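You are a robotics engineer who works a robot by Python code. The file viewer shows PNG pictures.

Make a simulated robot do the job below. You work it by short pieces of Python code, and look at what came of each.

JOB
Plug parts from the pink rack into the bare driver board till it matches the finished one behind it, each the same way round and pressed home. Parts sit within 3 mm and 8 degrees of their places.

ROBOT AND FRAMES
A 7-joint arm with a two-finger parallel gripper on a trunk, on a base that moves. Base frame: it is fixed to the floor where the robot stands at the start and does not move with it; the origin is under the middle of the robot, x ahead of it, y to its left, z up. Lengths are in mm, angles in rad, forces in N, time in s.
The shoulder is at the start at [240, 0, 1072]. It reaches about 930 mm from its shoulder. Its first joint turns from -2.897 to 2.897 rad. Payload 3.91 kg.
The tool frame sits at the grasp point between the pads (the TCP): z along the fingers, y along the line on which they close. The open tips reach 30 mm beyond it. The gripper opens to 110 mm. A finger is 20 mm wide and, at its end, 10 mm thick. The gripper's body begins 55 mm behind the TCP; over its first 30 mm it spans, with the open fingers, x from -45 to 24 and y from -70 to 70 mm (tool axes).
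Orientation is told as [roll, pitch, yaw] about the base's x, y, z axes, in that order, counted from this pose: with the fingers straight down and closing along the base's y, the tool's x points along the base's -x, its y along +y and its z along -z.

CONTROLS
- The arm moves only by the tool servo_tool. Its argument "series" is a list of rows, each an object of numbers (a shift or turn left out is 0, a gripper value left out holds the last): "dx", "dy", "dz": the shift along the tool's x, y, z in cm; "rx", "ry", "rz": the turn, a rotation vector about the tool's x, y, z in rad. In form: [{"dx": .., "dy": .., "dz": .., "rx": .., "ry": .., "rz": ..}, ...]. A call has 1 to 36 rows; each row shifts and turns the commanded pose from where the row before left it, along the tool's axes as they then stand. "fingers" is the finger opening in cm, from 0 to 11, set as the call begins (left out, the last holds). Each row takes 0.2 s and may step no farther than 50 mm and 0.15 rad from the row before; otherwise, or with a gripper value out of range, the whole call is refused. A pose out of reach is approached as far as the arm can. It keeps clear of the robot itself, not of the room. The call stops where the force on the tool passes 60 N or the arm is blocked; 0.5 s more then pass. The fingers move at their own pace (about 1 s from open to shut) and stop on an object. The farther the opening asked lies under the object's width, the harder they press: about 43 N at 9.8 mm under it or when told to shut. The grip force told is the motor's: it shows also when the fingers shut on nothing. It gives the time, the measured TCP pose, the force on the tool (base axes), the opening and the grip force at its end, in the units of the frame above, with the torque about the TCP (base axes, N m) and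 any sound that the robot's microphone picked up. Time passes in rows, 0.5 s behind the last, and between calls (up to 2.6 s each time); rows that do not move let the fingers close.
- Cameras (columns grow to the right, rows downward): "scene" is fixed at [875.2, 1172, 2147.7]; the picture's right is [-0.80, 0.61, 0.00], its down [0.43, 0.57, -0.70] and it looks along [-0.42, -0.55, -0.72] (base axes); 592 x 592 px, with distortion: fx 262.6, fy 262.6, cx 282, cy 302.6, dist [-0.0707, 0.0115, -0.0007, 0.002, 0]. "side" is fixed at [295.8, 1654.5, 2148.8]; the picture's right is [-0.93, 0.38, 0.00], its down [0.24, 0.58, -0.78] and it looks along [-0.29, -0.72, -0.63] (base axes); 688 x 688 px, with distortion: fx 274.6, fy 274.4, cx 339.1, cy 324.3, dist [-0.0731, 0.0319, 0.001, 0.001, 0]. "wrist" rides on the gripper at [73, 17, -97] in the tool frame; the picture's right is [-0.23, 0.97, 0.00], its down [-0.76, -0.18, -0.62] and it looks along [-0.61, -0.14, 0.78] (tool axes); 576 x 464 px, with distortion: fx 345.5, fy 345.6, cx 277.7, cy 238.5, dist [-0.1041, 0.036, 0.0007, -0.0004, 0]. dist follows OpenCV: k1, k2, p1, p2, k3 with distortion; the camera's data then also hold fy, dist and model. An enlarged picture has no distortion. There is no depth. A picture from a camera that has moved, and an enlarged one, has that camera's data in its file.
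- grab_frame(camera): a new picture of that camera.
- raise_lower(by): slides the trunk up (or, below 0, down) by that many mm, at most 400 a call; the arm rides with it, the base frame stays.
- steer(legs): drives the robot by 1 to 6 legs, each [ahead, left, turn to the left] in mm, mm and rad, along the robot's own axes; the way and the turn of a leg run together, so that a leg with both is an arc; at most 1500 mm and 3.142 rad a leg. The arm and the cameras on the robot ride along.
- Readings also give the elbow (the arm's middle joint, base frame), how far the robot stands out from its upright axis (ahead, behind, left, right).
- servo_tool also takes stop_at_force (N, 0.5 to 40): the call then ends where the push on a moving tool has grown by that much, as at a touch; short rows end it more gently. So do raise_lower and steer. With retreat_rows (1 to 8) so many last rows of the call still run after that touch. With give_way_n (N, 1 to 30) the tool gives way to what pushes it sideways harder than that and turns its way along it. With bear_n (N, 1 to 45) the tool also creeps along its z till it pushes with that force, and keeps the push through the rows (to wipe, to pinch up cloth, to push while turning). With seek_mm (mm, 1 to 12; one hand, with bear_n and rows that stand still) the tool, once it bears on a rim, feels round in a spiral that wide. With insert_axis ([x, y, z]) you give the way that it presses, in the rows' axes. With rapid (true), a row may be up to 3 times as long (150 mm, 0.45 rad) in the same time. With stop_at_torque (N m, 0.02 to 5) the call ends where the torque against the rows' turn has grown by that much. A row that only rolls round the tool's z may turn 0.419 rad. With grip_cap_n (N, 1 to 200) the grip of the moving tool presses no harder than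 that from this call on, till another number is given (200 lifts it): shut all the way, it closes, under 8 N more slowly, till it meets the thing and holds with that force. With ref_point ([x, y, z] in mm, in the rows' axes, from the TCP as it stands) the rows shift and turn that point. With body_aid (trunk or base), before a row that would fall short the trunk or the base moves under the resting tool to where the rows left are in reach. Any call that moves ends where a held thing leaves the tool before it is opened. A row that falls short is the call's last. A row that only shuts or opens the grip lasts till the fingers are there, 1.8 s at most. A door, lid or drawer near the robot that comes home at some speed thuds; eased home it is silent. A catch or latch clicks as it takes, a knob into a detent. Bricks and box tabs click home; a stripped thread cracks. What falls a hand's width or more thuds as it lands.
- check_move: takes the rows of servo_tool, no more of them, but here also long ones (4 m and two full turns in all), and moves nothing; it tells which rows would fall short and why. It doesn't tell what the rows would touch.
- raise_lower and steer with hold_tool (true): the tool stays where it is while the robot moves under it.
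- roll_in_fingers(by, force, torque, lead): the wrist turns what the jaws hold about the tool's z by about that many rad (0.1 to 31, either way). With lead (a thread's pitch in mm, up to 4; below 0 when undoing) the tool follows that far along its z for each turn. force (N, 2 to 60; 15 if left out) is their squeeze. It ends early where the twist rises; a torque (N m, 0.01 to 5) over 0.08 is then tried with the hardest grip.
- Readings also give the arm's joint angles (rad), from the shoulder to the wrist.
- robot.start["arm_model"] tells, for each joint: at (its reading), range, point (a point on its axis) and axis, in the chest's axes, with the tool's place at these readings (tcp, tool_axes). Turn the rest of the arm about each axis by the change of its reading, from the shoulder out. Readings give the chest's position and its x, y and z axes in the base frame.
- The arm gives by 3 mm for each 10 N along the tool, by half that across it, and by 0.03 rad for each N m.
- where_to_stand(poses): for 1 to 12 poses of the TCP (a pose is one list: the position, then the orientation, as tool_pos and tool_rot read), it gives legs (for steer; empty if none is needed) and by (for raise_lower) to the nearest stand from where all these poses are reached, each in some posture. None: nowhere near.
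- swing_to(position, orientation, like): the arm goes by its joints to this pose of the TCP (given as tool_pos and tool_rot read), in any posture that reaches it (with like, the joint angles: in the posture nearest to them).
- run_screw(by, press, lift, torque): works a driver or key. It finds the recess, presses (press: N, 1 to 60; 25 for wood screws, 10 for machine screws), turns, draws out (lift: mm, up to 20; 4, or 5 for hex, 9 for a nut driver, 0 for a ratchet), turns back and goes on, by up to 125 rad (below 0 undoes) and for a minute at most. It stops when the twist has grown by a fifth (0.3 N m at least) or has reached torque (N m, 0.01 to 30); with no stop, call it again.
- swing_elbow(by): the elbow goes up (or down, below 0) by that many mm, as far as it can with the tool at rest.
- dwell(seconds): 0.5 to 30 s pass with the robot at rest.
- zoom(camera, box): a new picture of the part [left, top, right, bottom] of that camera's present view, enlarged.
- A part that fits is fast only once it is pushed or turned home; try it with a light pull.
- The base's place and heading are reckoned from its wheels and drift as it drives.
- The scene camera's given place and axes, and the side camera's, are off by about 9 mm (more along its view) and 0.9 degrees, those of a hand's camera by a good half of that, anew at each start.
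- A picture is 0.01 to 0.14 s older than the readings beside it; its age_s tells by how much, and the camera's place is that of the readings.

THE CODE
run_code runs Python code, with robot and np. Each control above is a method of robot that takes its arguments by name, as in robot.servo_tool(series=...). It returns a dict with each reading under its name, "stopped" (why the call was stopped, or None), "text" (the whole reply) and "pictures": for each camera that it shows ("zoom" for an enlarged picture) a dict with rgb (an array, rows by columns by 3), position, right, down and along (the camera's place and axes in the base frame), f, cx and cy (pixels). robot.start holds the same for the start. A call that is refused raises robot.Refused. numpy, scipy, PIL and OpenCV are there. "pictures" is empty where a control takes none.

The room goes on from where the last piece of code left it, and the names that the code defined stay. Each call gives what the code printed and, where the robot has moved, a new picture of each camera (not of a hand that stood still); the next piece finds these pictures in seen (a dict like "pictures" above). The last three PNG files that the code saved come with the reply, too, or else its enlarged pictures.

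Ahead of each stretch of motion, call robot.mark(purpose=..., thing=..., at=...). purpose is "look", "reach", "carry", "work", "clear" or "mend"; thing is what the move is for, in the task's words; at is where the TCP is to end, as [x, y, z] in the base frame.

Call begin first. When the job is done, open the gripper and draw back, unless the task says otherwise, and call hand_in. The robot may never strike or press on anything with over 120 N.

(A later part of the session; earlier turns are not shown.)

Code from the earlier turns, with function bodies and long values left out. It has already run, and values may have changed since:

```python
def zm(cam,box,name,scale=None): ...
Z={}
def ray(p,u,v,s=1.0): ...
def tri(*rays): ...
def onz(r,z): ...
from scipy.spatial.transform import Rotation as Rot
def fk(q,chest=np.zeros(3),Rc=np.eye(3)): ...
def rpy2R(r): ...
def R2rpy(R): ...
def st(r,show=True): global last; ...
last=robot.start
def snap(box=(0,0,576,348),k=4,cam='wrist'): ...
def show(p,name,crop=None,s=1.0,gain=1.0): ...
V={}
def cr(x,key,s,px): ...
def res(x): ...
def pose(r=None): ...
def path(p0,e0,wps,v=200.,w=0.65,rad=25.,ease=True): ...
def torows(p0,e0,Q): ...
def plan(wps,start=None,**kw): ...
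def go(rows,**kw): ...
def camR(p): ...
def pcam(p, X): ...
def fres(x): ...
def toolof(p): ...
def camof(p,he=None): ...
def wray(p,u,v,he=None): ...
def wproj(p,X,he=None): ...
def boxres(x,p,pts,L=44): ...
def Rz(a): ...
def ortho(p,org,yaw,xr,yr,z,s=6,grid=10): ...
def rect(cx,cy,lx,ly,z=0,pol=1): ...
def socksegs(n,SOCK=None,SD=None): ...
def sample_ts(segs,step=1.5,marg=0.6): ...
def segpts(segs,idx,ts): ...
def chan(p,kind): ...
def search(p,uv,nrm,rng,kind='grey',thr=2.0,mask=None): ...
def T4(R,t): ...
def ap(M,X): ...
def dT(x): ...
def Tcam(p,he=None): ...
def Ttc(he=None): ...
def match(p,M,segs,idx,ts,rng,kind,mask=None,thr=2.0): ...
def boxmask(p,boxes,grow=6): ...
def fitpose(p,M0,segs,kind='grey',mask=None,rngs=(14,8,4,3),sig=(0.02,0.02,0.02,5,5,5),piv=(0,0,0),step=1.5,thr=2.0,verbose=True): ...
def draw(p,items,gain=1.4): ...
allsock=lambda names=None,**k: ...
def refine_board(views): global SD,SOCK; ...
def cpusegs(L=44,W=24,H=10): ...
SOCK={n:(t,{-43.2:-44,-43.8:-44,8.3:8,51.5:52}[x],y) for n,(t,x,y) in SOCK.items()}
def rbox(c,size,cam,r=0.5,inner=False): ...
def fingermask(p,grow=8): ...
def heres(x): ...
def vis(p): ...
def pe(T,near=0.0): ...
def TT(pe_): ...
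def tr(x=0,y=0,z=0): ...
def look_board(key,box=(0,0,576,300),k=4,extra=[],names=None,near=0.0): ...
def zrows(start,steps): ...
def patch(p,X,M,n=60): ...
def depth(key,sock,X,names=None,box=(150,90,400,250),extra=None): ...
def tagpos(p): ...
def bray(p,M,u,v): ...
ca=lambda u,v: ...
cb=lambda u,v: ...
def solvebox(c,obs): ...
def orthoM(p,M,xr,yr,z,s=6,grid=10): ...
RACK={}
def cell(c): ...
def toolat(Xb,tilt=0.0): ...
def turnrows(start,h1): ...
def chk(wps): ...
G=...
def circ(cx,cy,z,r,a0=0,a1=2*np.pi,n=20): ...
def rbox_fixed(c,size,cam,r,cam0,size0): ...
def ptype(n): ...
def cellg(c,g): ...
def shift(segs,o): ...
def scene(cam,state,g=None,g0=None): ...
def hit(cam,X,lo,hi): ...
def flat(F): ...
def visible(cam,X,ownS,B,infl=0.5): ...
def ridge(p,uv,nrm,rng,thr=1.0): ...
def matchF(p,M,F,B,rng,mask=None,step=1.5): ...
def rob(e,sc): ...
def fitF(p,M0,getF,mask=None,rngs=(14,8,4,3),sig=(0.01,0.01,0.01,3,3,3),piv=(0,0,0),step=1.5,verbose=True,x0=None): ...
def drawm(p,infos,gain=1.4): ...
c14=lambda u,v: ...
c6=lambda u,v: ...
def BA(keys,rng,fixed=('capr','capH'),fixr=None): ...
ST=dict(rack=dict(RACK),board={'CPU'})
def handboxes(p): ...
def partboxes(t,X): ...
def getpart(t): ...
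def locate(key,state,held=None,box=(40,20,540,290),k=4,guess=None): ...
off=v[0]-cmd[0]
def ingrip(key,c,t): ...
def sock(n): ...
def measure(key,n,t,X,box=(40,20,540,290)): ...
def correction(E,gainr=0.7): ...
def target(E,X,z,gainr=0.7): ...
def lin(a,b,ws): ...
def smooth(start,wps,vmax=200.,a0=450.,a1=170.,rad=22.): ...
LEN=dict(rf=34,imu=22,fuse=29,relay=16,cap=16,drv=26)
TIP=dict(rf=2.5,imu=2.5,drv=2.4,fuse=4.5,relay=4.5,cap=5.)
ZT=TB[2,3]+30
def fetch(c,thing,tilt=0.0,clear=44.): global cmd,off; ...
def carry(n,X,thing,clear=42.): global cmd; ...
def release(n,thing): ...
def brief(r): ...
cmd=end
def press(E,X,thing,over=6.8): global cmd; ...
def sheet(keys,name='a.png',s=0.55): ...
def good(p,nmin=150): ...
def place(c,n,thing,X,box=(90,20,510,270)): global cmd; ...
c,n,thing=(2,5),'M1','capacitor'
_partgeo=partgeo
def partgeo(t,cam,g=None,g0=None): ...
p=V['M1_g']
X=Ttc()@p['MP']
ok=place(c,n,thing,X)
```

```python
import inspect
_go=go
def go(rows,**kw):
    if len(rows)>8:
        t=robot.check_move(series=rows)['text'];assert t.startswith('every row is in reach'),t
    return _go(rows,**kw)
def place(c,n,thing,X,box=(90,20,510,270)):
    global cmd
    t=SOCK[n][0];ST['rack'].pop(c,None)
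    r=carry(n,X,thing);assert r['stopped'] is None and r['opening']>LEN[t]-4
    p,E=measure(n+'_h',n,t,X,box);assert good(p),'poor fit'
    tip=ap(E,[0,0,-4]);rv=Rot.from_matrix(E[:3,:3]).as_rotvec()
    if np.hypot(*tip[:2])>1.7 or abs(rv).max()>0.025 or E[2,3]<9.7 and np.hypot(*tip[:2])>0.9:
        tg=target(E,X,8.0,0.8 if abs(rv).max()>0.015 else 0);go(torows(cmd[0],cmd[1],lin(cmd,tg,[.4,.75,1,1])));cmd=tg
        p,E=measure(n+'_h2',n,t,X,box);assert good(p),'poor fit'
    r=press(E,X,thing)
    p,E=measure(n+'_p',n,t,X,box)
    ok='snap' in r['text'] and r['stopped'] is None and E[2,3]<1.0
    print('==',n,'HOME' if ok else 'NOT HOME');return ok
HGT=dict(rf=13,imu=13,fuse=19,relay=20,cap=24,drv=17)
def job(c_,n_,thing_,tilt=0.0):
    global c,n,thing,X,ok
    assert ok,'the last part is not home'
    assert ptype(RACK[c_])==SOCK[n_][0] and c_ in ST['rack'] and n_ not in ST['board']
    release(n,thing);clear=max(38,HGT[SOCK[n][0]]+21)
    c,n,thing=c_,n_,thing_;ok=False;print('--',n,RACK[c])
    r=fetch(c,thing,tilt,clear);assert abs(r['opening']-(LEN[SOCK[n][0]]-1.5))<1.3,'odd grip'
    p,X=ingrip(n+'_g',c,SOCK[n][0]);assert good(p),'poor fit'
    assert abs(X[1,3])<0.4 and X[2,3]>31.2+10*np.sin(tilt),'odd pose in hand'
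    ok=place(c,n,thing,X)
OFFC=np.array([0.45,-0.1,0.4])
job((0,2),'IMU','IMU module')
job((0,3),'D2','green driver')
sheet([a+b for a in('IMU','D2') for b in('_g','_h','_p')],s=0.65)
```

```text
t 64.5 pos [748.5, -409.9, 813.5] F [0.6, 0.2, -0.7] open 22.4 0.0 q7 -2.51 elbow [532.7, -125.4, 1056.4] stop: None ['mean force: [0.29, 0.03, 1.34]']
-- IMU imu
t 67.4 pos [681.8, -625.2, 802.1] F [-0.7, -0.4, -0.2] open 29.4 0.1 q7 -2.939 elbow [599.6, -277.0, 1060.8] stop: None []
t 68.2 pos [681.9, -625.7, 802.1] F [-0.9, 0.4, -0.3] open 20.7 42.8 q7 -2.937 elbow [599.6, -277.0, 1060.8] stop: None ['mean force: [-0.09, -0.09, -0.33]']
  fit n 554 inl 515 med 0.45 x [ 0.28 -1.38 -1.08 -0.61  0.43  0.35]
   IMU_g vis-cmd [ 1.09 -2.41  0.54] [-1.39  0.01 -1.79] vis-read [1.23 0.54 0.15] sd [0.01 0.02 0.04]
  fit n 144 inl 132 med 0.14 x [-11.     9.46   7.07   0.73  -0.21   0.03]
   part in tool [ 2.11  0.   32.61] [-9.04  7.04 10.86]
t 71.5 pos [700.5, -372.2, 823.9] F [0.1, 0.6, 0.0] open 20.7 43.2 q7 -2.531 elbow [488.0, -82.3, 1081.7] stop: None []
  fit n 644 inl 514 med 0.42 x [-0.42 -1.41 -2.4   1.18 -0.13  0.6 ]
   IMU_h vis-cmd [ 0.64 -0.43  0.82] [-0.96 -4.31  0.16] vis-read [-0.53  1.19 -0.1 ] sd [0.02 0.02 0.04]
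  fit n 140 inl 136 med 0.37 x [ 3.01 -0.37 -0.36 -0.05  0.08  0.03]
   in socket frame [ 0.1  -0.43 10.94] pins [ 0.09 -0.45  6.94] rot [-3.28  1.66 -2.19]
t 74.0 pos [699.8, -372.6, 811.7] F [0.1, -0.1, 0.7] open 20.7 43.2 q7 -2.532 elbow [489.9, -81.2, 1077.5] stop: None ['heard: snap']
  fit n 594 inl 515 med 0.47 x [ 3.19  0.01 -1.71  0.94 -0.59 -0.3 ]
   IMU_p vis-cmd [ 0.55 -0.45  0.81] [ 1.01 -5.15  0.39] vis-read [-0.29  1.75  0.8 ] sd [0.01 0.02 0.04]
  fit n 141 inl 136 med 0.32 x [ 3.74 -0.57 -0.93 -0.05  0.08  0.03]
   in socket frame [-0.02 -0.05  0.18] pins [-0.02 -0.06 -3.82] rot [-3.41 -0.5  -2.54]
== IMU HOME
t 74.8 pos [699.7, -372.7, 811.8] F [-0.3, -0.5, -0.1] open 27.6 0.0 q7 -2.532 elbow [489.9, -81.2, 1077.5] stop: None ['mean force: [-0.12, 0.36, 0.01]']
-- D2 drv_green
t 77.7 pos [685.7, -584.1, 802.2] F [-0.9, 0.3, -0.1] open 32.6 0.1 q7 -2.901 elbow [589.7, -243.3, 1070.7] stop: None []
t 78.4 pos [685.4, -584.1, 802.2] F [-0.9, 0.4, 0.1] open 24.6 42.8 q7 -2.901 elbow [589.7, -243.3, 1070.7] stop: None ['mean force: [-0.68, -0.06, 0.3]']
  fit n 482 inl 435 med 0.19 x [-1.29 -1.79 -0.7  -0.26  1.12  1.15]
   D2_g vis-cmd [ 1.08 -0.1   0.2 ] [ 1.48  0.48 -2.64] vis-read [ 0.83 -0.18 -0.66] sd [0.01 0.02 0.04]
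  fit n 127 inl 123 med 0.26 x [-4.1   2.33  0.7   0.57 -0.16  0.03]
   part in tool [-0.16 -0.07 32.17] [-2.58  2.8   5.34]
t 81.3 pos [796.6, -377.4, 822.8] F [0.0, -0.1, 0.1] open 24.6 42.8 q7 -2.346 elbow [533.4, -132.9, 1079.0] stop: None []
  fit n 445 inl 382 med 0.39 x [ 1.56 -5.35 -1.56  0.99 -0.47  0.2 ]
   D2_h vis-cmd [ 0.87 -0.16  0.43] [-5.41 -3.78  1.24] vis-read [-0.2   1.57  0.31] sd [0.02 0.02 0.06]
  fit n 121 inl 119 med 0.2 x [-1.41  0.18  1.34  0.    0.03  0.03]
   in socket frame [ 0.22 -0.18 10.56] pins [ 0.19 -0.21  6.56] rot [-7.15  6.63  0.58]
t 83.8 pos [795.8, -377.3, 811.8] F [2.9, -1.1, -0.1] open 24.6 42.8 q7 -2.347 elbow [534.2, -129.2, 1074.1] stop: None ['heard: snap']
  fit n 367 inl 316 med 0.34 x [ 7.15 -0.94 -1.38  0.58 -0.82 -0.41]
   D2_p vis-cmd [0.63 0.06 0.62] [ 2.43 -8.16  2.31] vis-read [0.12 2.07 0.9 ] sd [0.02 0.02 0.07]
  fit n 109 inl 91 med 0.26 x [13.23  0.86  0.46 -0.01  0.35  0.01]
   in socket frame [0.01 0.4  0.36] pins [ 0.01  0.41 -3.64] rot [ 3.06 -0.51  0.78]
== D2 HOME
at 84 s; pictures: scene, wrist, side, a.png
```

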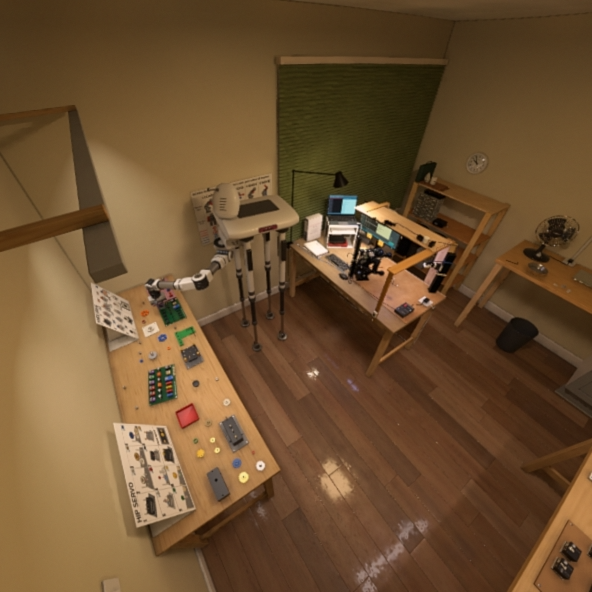

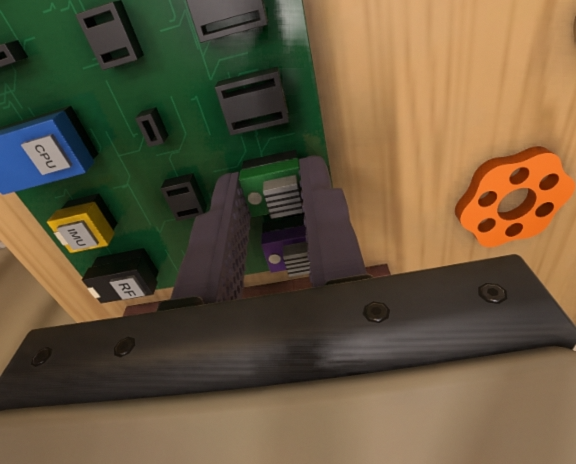

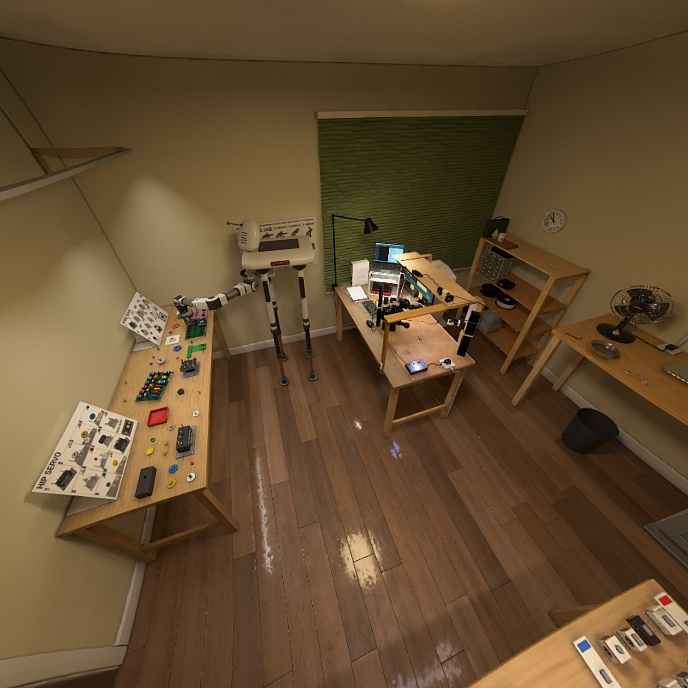

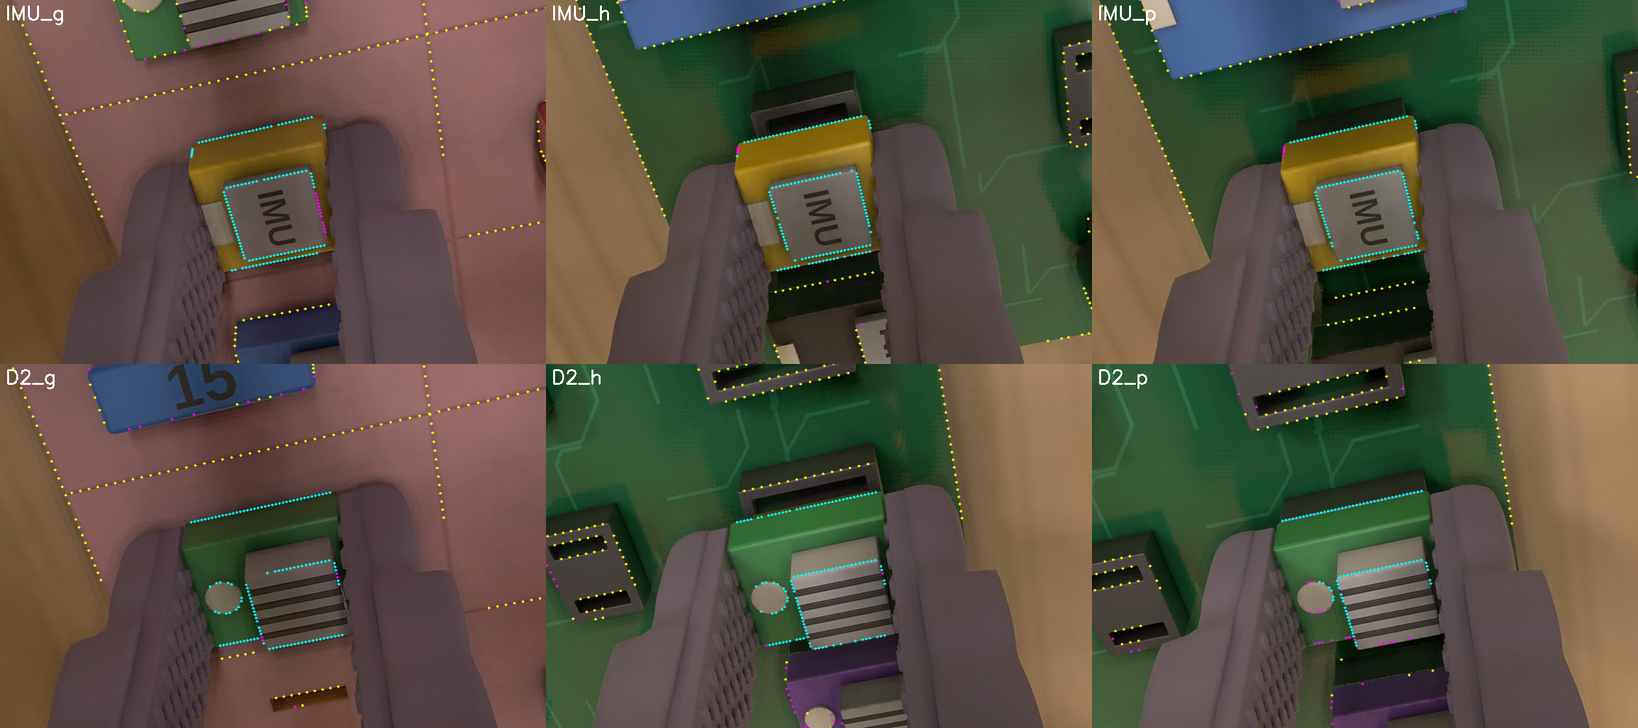

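```python
OFFC=np.array([0.65,-0.2,0.4])
job((0,5),'M2','relay')
job((2,3),'D3','purple driver')
sheet([a+b for a in('M2','D3') for b in('_g','_h','_p')],s=0.65)
```

```text
t 84.8 pos [795.9, -377.3, 811.9] F [0.2, -0.9, 0.0] open 31.7 0.0 q7 -2.346 elbow [533.2, -133.6, 1073.0] stop: None ['mean force: [0.58, -0.15, -0.2]']
-- M2 relay
t 87.3 pos [689.3, -510.4, 804.0] F [0.2, 0.1, -0.6] open 31.7 0.1 q7 -2.801 elbow [563.1, -180.3, 1090.4] stop: None []
t 88.3 pos [689.4, -510.4, 804.0] F [-0.5, -0.5, 0.7] open 14.7 42.4 q7 -2.801 elbow [563.1, -180.3, 1090.4] stop: None ['mean force: [-0.04, -0.19, 0.08]']
  fit n 522 inl 485 med 0.26 x [ 0.5  -1.88 -1.81 -0.44  0.41  0.76]
   M2_g vis-cmd [ 1.25 -0.92  0.31] [-2.12  3.23 -3.05] vis-read [ 1.07  0.58 -0.26] sd [0.01 0.02 0.04]
  fit n 43 inl 43 med 0.09 x [ 2.45  0.97  1.64  0.42 -0.12  0.  ]
   part in tool [ 0.51 -0.12 34.4 ] [ 1.21 -2.14  6.7 ]
t 90.8 pos [752.1, -377.0, 825.4] F [0.5, -0.1, 0.0] open 14.7 43.0 q7 -2.431 elbow [510.7, -111.0, 1092.1] stop: None []
  fit n 729 inl 601 med 0.44 x [ 0.43 -1.95 -2.28  0.75 -0.97  0.23]
   M2_h vis-cmd [ 0.07 -0.96  0.32] [-0.87  1.87  4.31] vis-read [-0.03  2.03  0.27] sd [0.02 0.01 0.03]
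  fit n 38 inl 33 med 0.19 x [ 4.86 -0.87 -1.8  -0.03  0.07  0.02]
   in socket frame [-0.62 -0.72 10.43] pins [-0.63 -0.7   6.43] rot [4.75 1.01 0.49]
t 93.3 pos [752.1, -375.6, 814.0] F [-2.1, 0.2, 3.8] open 14.7 42.9 q7 -2.429 elbow [514.8, -110.3, 1089.7] stop: None ['heard: snap']
  fit n 683 inl 572 med 0.45 x [ 0.71 -0.17 -1.37  0.53 -0.67 -0.55]
   M2_p vis-cmd [ 0.27 -0.83  0.77] [-2.49  2.47  4.03] vis-read [0.12 1.72 1.04] sd [0.02 0.01 0.03]
  fit n 45 inl 44 med 0.12 x [ 5.99 -0.38 -0.65 -0.05  0.1   0.02]
   in socket frame [0.12 0.17 0.66] pins [ 0.1   0.2  -3.34] rot [6.48 3.1  1.37]
== M2 HOME
t 94.5 pos [751.9, -375.4, 814.1] F [-0.3, 0.7, 0.0] open 21.8 0.1 q7 -2.431 elbow [513.2, -112.6, 1086.8] stop: None ['mean force: [-0.05, -0.39, 0.18]']
-- D3 drv_purple
t 97.5 pos [803.6, -594.4, 801.7] F [-0.3, 0.4, 0.4] open 32.8 0.1 q7 -2.567 elbow [605.0, -299.9, 1068.4] stop: None []
t 98.3 pos [803.3, -594.3, 801.7] F [-1.4, 1.0, 0.5] open 24.7 42.8 q7 -2.567 elbow [605.0, -299.9, 1068.4] stop: None ['mean force: [-0.7, 0.2, 0.06]']
  fit n 404 inl 355 med 0.34 x [ 3.53 -0.9  -2.78 -0.95 -0.21  0.96]
   D3_g vis-cmd [ 1.4  -0.3  -0.12] [-2.77 -0.23 -2.84] vis-read [ 1.6   1.25 -0.47] sd [0.02 0.02 0.06]
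  fit n 128 inl 122 med 0.12 x [-6.1  12.55  0.53  0.54 -0.2   0.04]
   part in tool [-0.07 -0.09 31.84] [-3.91  8.76  5.38]
t 101.4 pos [797.5, -341.7, 822.5] F [-0.6, -0.1, -0.4] open 24.7 43.1 q7 -2.276 elbow [519.8, -119.4, 1091.6] stop: None []
  fit n 464 inl 401 med 0.26 x [ 7.22 -2.1  -1.34  0.54 -0.35  0.45]
   D3_h vis-cmd [ 0.61 -0.31  0.6 ] [-1.62 -5.34  2.2 ] vis-read [0.16 1.59 0.05] sd [0.02 0.02 0.06]
  fit n 119 inl 115 med 0.18 x [-1.61 -1.55  1.4   0.01  0.05  0.03]
   in socket frame [-0.11 -0.3  10.73] pins [-0.12 -0.34  6.73] rot [-8.93  1.12  1.61]
t 103.9 pos [798.5, -341.9, 812.8] F [-0.4, 0.0, 3.1] open 24.7 43.5 q7 -2.278 elbow [520.2, -117.9, 1087.4] stop: None ['heard: snap']
  fit n 399 inl 339 med 0.29 x [ 5.19 -1.9  -1.04  1.04 -0.72  0.57]
   D3_p vis-cmd [ 0.51 -0.24  0.88] [-0.31 -4.17  2.38] vis-read [-0.33  1.94 -0.07] sd [0.02 0.02 0.07]
  fit n 112 inl 86 med 0.26 x [13.69 -0.12 -0.03 -0.02  0.37  0.02]
   in socket frame [-0.09  0.46  0.46] pins [-0.09  0.49 -3.54] rot [7.53 1.23 0.35]
== D3 HOME
at 104 s; pictures: scene, wrist, side, a.png
```

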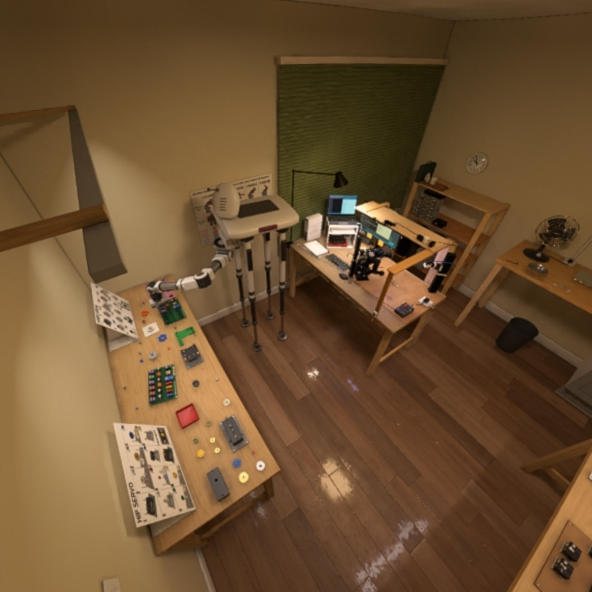

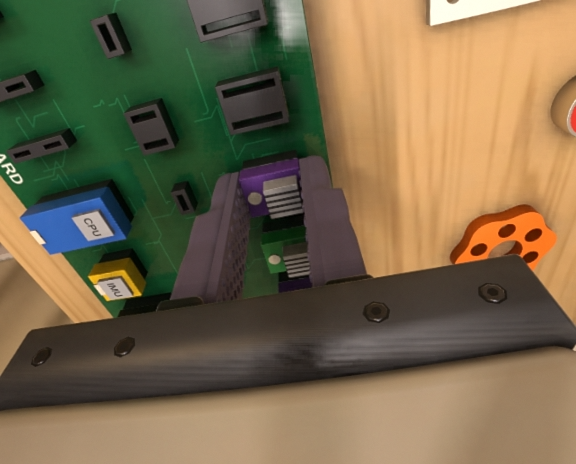

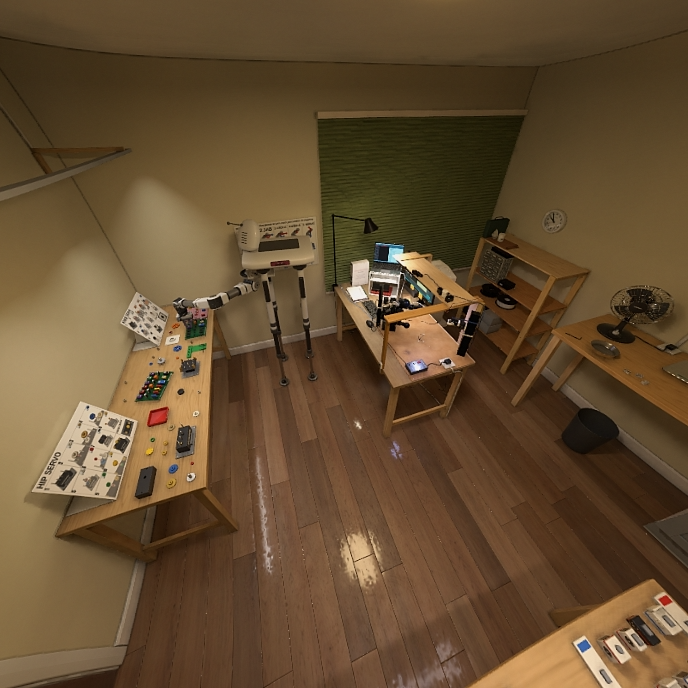

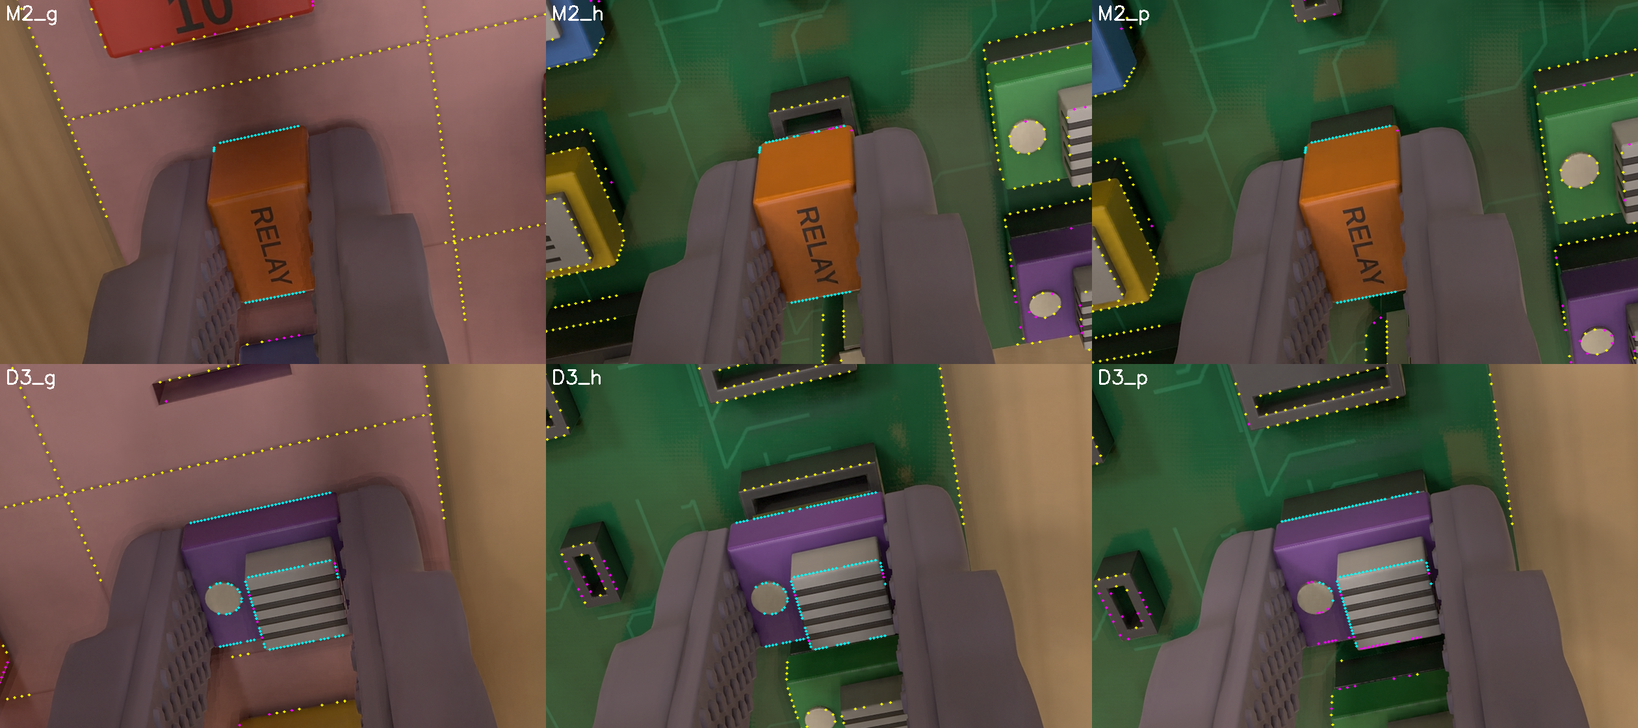

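```python
TIP['drv']=2.7
release(n,thing)
c,n,thing=(1,1),'M3','capacitor';ok=False
r=fetch(c,thing,0,38)
p,X=ingrip(n+'_g',c,'cap');print(last['joint angles'])
V['wall']=snap((0,120,576,400),3);V['wall']['MB']=p['MB'];show(V['wall'],'a.png',gain=1.3,s=0.9)
Z['s_w']=zm('scene',[135,245,185,295],'b.png',1.6)
Z['d_w']=zm('side',[172,268,222,318],'c.png',1.4)
```

```text
t 104.7 pos [798.4, -342.8, 811.4] F [0.6, 0.4, 0.4] open 31.5 0.2 q7 -2.281 elbow [520.2, -117.9, 1087.4] stop: None ['mean force: [0.04, 0.22, 1.09]']
t 108.0 pos [739.8, -666.4, 803.0] F [-0.2, -0.4, 0.8] open 31.5 0.1 q7 -2.782 elbow [602.5, -339.2, 1083.0] stop: None []
t 108.8 pos [738.3, -665.4, 803.7] F [-2.6, 1.0, 0.0] open 14.4 42.7 q7 -2.775 elbow [606.3, -339.5, 1081.0] stop: None ['mean force: [-0.74, 0.13, 0.35]']
  fit n 757 inl 662 med 0.37 x [ 3.04 -2.16 -0.51 -1.26  0.33  0.61]
   M3_g vis-cmd [ 1.69 -0.92 -0.38] [-6.31  1.09 -3.31] vis-read [ 1.91  0.67 -0.11] sd [0.01 0.01 0.03]
  fit n 91 inl 90 med 0.13 x [-2.45 14.82 -1.36  0.7  -0.23  0.  ]
   part in tool [ 0.45 -0.14 34.22] [-1.59  7.51  3.96]
[-0.33, 1.705, 1.813, 1.436, 1.396, 1.354, -2.775]
at 109 s; pictures: scene, wrist, side, a.png, b.png, c.png
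```

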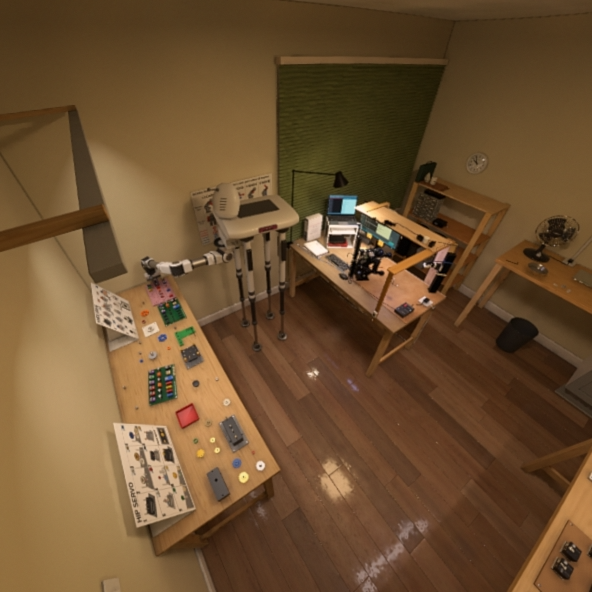

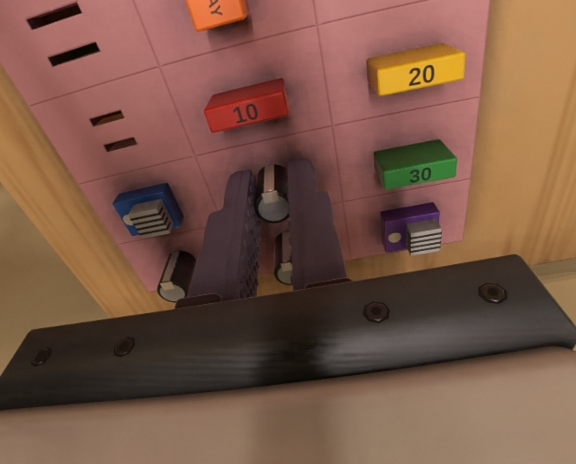

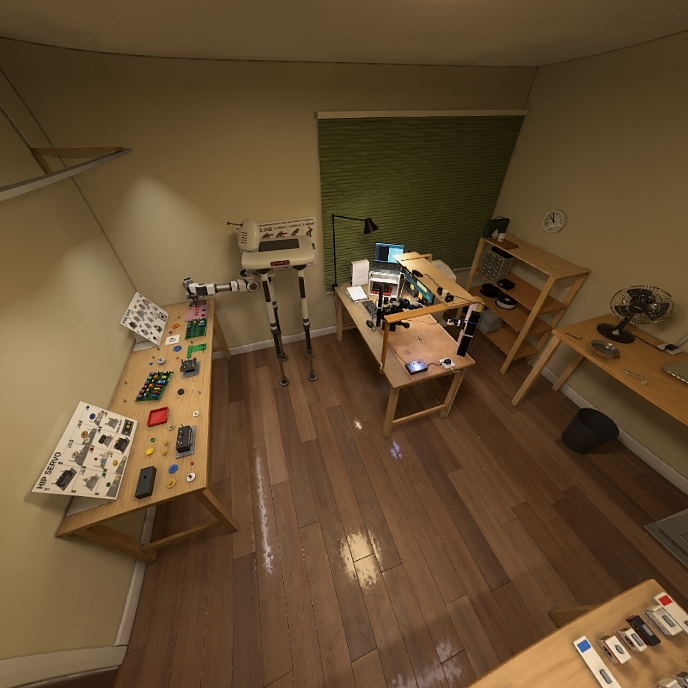

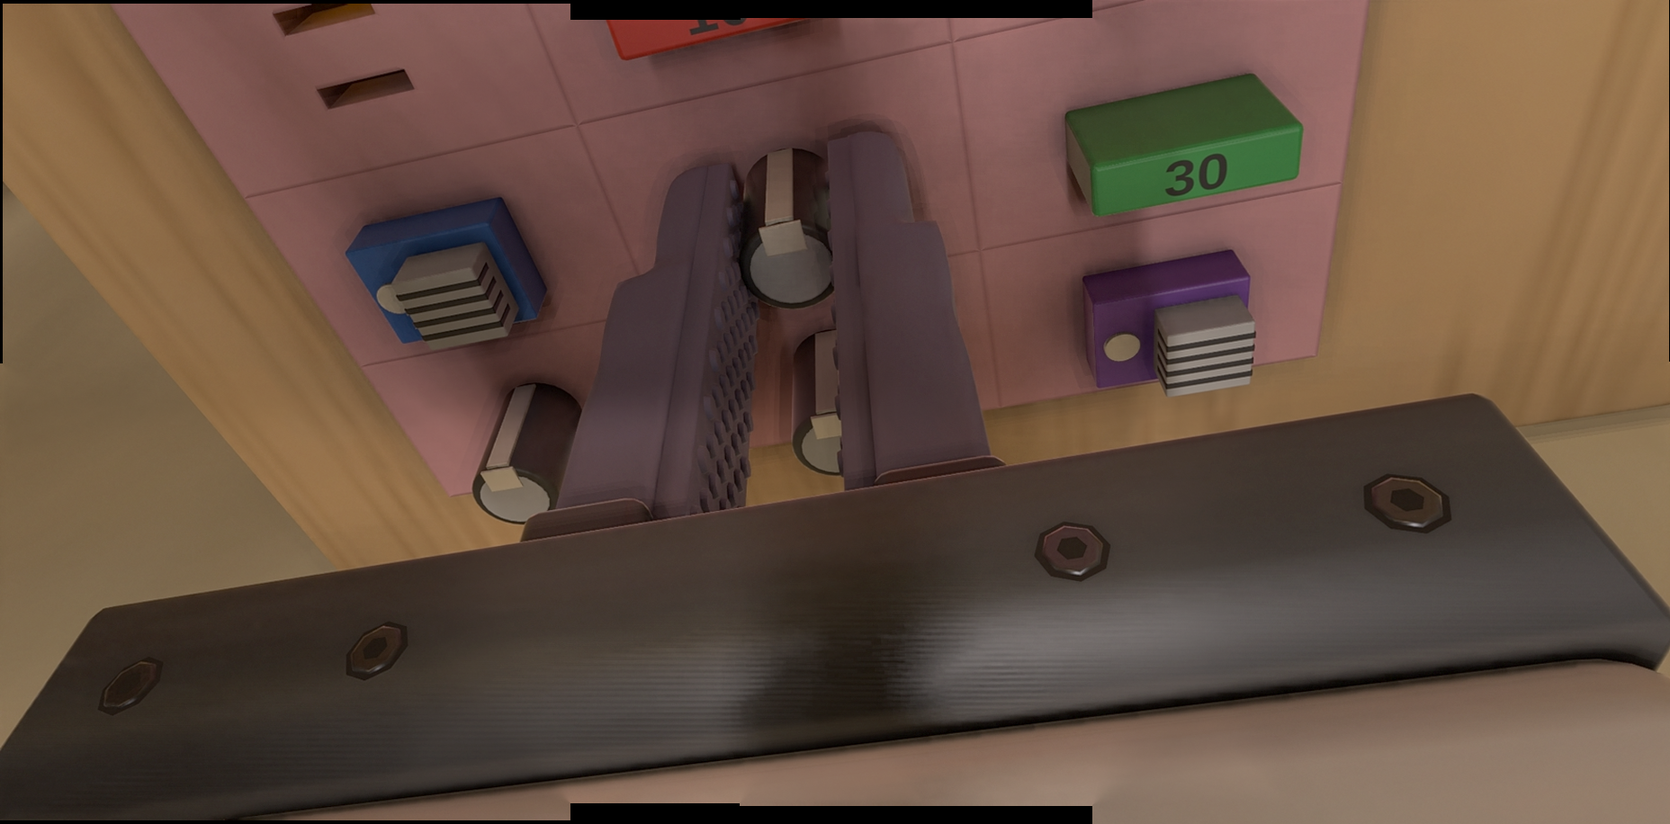

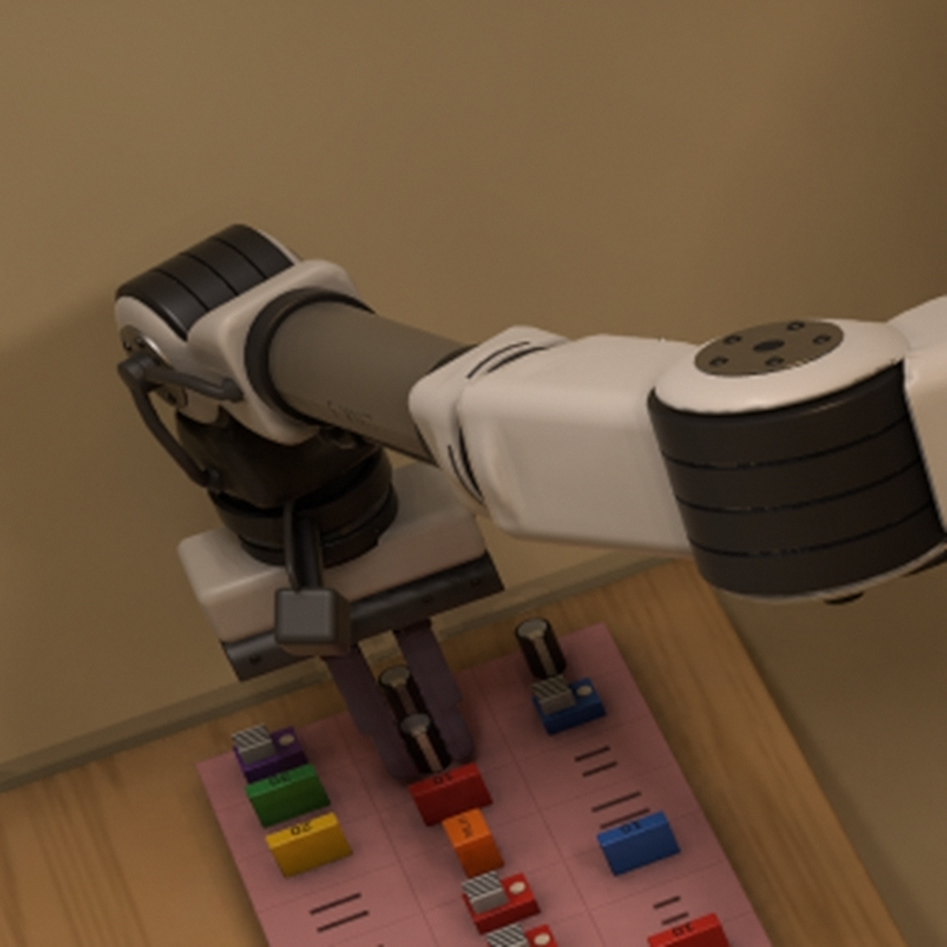

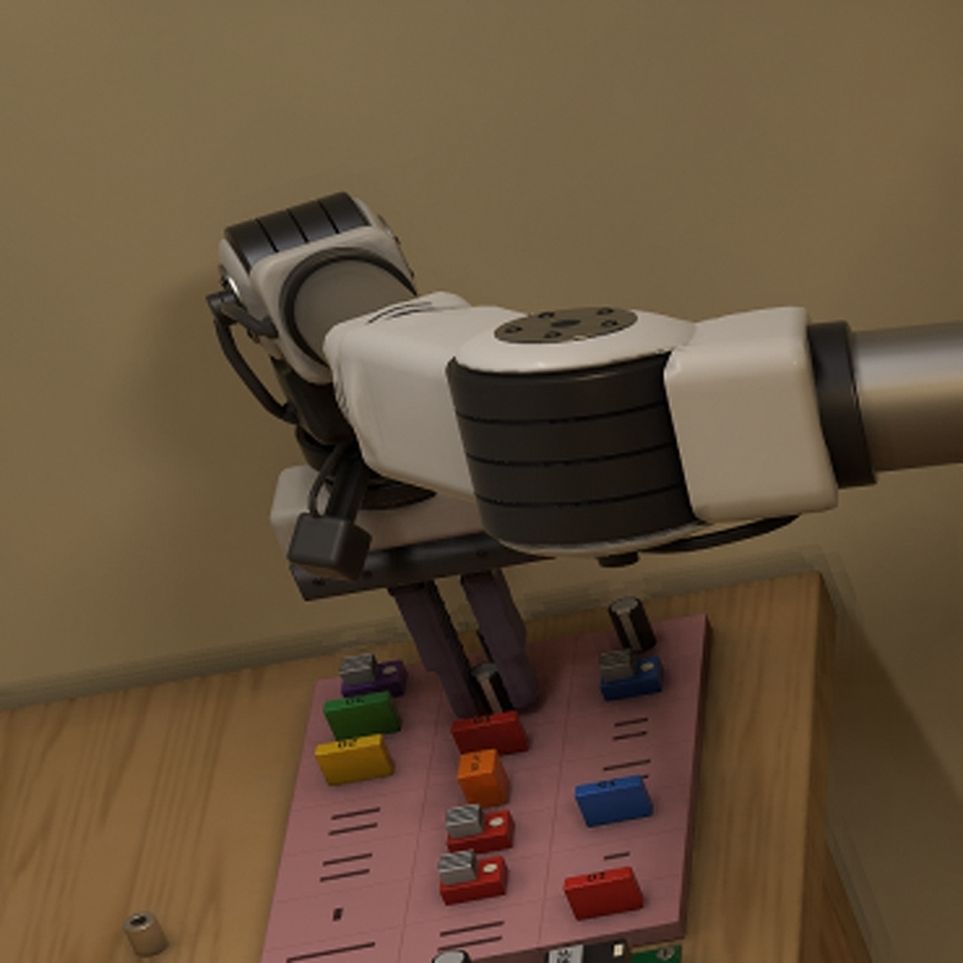

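```python
print('bench end',onz(bray(V['wall'],V['wall']['MB'],1600/.9,413/.9),-22))
assert good(p)
ok=place(c,n,thing,X)
OFFC=np.array([0.7,-0.3,0.3])
job((1,4),'D4','red driver')
sheet([a+b for a in('M3','D4') for b in('_g','_h','_p')],s=0.65)
```

```text
bench end [ 172.43 -444.56  -22.  ]
t 112.1 pos [754.2, -339.4, 824.0] F [0.0, 0.1, 0.3] open 14.4 43.3 q7 -2.351 elbow [495.3, -98.6, 1117.5] stop: None []
  fit n 738 inl 618 med 0.44 x [ 3.94 -1.11  0.25  0.87 -0.01  0.36]
   M3_h vis-cmd [ 0.4  -0.15 -0.08] [-1.82  0.62 -0.03] vis-read [-0.23  1.18  0.14] sd [0.02 0.01 0.03]
  fit n 95 inl 89 med 0.38 x [-3.19 -0.02 21.27  0.1  -0.1  -0.  ]
   in socket frame [-0.25 -0.12 10.01] pins [-0.26 -0.14  6.01] rot [-4.53  2.82 19.25]
t 114.6 pos [755.7, -338.6, 813.8] F [0.7, -1.0, 0.0] open 14.4 42.9 q7 -2.353 elbow [501.8, -100.9, 1112.6] stop: None ['heard: snap']
  fit n 692 inl 584 med 0.48 x [ 4.31  0.87 -1.03  1.43  0.16 -0.15]
   M3_p vis-cmd [ 0.49 -0.23  0.17] [-2.61  0.24  0.7 ] vis-read [-0.86  1.06  0.65] sd [0.02 0.01 0.03]
  fit n 91 inl 85 med 0.41 x [ 0.35 -0.61 16.6   0.08 -0.02 -0.  ]
   in socket frame [0.06 0.02 0.45] pins [ 0.05  0.02 -3.55] rot [-1.37  3.02 15.3 ]
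== M3 HOME
t 115.4 pos [755.5, -338.6, 813.9] F [0.0, -0.4, -0.8] open 22.3 0.1 q7 -2.353 elbow [496.6, -96.3, 1111.6] stop: None ['mean force: [0.32, 0.25, 0.22]']
-- D4 drv_red
t 118.1 pos [748.7, -551.2, 802.1] F [-0.4, -0.5, 1.1] open 33.2 0.1 q7 -2.688 elbow [588.2, -243.6, 1102.2] stop: None []
t 118.9 pos [747.0, -552.3, 802.6] F [-0.8, 0.1, 1.0] open 24.5 42.7 q7 -2.69 elbow [584.7, -239.4, 1102.6] stop: None ['mean force: [-0.13, -0.27, 0.29]']
  fit n 627 inl 544 med 0.21 x [ 1.98 -1.12 -0.87 -0.06  0.02  0.96]
   D4_g vis-cmd [ 1.35 -0.15 -0.76] [-0.91 -3.18 -4.39] vis-read [ 0.69  1.03 -0.46] sd [0.02 0.02 0.03]
  fit n 129 inl 124 med 0.24 x [-5.79 -1.3  -4.79  0.57 -0.49  0.05]
   part in tool [-0.52 -0.   31.59] [-0.61 -3.24  1.6 ]
t 122.0 pos [800.2, -303.6, 821.6] F [0.2, -0.7, -0.1] open 24.5 42.6 q7 -2.18 elbow [508.9, -110.7, 1109.8] stop: None []
  fit n 417 inl 356 med 0.33 x [ 6.55  0.2  -1.44  0.8  -0.05  0.46]
   D4_h vis-cmd [-0.25  0.44 -0.1 ] [-3.8  -7.18 -2.66] vis-read [-0.19  1.3   0.04] sd [0.03 0.02 0.07]
  fit n 129 inl 126 med 0.24 x [-0.16 -1.79  0.99  0.    0.07  0.04]
   in socket frame [-1.15  0.45 10.14] pins [-1.16  0.41  6.14] rot [-9.32  3.05 -3.68]
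t 124.4 pos [802.6, -304.4, 811.7] F [-2.2, 0.6, 0.0] open 24.5 42.8 q7 -2.18 elbow [511.4, -114.2, 1109.4] stop: None ['heard: snap']
  fit n 382 inl 323 med 0.32 x [ 4.68 -2.01 -1.55  1.1   0.14  0.39]
   D4_p vis-cmd [ 0.14  0.31 -0.02] [-6.3  -3.2  -3.23] vis-read [-0.44  1.07  0.11] sd [0.02 0.02 0.08]
  fit n 126 inl 119 med 0.19 x [-0.8  -0.14  3.09 -0.04  0.04  0.03]
   in socket frame [0.29 0.03 0.28] pins [ 0.26  0.01 -3.72] rot [-5.95  7.2  -2.16]
== D4 HOME
at 124 s; pictures: scene, wrist, side, a.png
```

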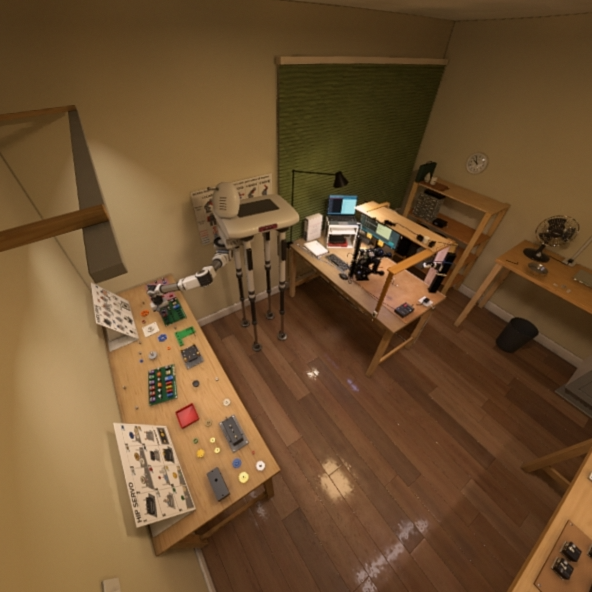

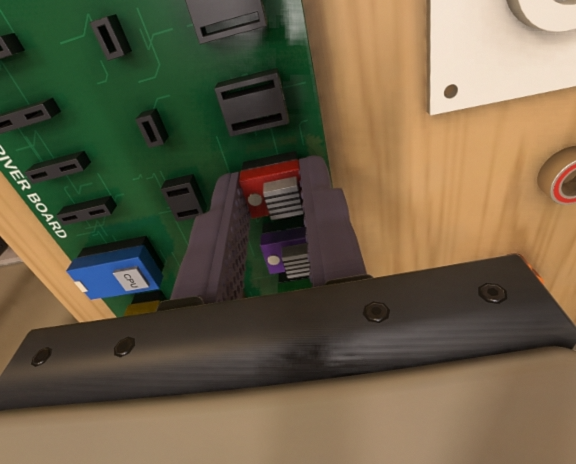

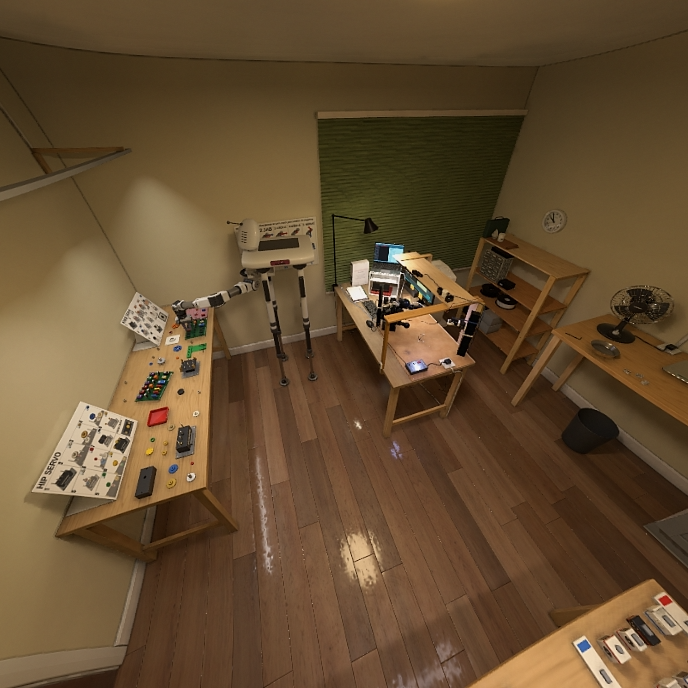

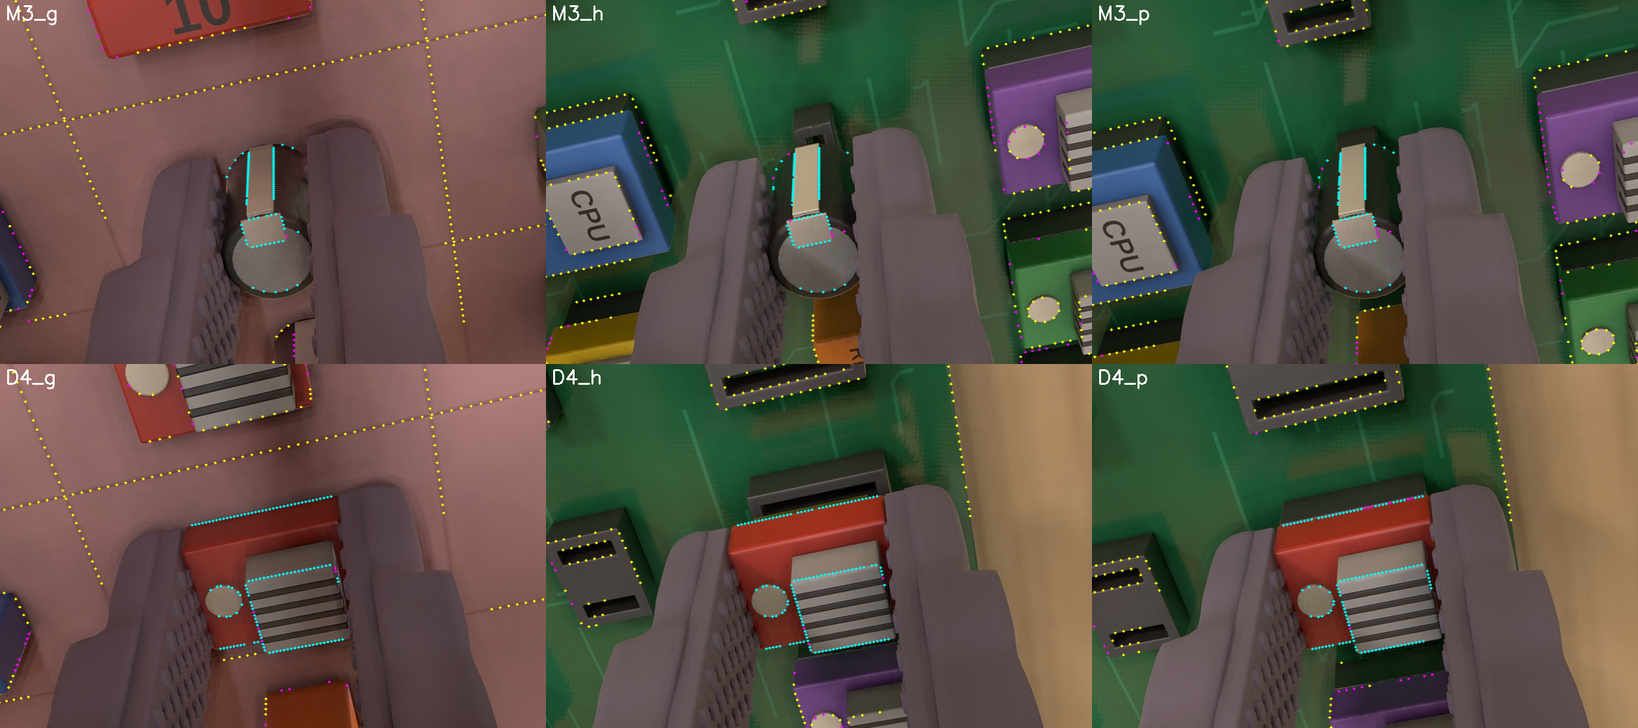

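```python
OFFK=np.array([1.25,-0.6,-0.3]);OFFC=np.array([0.35,-0.1,0.2])
def fetch(c,thing,tilt=0.0,clear=44.,vmax=200.):
    global cmd,off
    t=ptype(RACK[c]);g=toolat(cell(c)+[0,0,TIP[t]+10*np.sin(tilt)*0.6],tilt);g=(g[0]-OFFK,g[1]-[-0.002,0,-0.002]);off=OFFK
    robot.mark(purpose='reach',thing=thing+' in the rack',at=[round(float(v),1) for v in g[0]])
    Q=smooth(cmd,[(np.r_[cmd[0][:2],ZT+clear],cmd[1]),(np.r_[g[0][:2],ZT+38],g[1]),g],vmax=vmax)
    r=go(torows(cmd[0],cmd[1],Q),fingers=max(round(last['opening']),LEN[t]+7)/10);cmd=g
    assert r['stopped'] is None and np.linalg.norm(r['wrist_force'])<4,'contact on the way down'
    return go([{}],fingers=0)
release(n,thing)
c,n,thing=(1,2),'F1','red 10 A fuse';ok=False
r=fetch(c,thing,0,38)
p,X=ingrip(n+'_g',c,'fuse');assert good(p)
ST['rack'].pop(c);r=carry(n,X,thing)
p,E=measure(n+'_h',n,'fuse',X,(90,20,510,270))
sheet([n+'_g',n+'_h'],s=0.7);show(p,'b.png',(550,400,1100,900),s=2,gain=1.7)
```

```text
t 125.2 pos [801.5, -305.4, 812.7] F [1.1, 0.9, -0.4] open 32.0 0.1 q7 -2.18 elbow [516.0, -112.5, 1110.3] stop: None ['mean force: [-1.01, 0.82, 0.12]']
t 128.5 pos [740.6, -627.6, 805.2] F [0.6, 0.3, -0.2] open 35.7 0.2 q7 -2.759 elbow [601.2, -305.3, 1105.8] stop: None []
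t 129.3 pos [740.6, -627.6, 805.1] F [-0.7, -0.6, 0.0] open 27.8 43.2 q7 -2.759 elbow [601.2, -305.3, 1105.8] stop: None ['mean force: [-0.1, -0.08, 0.17]']
  fit n 614 inl 555 med 0.16 x [ 0.83 -1.59 -1.81 -0.63  0.02  0.81]
   F1_g vis-cmd [ 1.91 -0.33  0.06] [-3.05 -3.62  0.94] vis-read [ 1.27  0.96 -0.31] sd [0.02 0.01 0.03]
  fit n 85 inl 85 med 0.12 x [-8.48  7.7   5.41 -0.   -0.06 -0.  ]
   part in tool [-0.24 -0.61 34.87] [-4.85  6.65  2.48]
t 132.8 pos [707.1, -295.0, 826.8] F [0.2, -0.6, -0.1] open 27.8 43.0 q7 -2.323 elbow [450.3, -71.0, 1151.0] stop: None []
  fit n 693 inl 610 med 0.38 x [ 3.16  0.23 -1.46  1.28 -0.22  0.12]
   F1_h vis-cmd [ 0.69 -0.14  1.5 ] [ 3.09 -2.09 -1.19] vis-read [-0.66  1.4   0.38] sd [0.02 0.02 0.04]
  fit n 72 inl 70 med 0.24 x [22.03 -1.95 -2.37 -0.    0.14  0.02]
   in socket frame [ 0.41 -0.02 11.82] pins [0.43 0.05 7.82] rot [17.93 -4.07 -5.53]
at 133 s; pictures: scene, wrist, side, a.png, b.png
```

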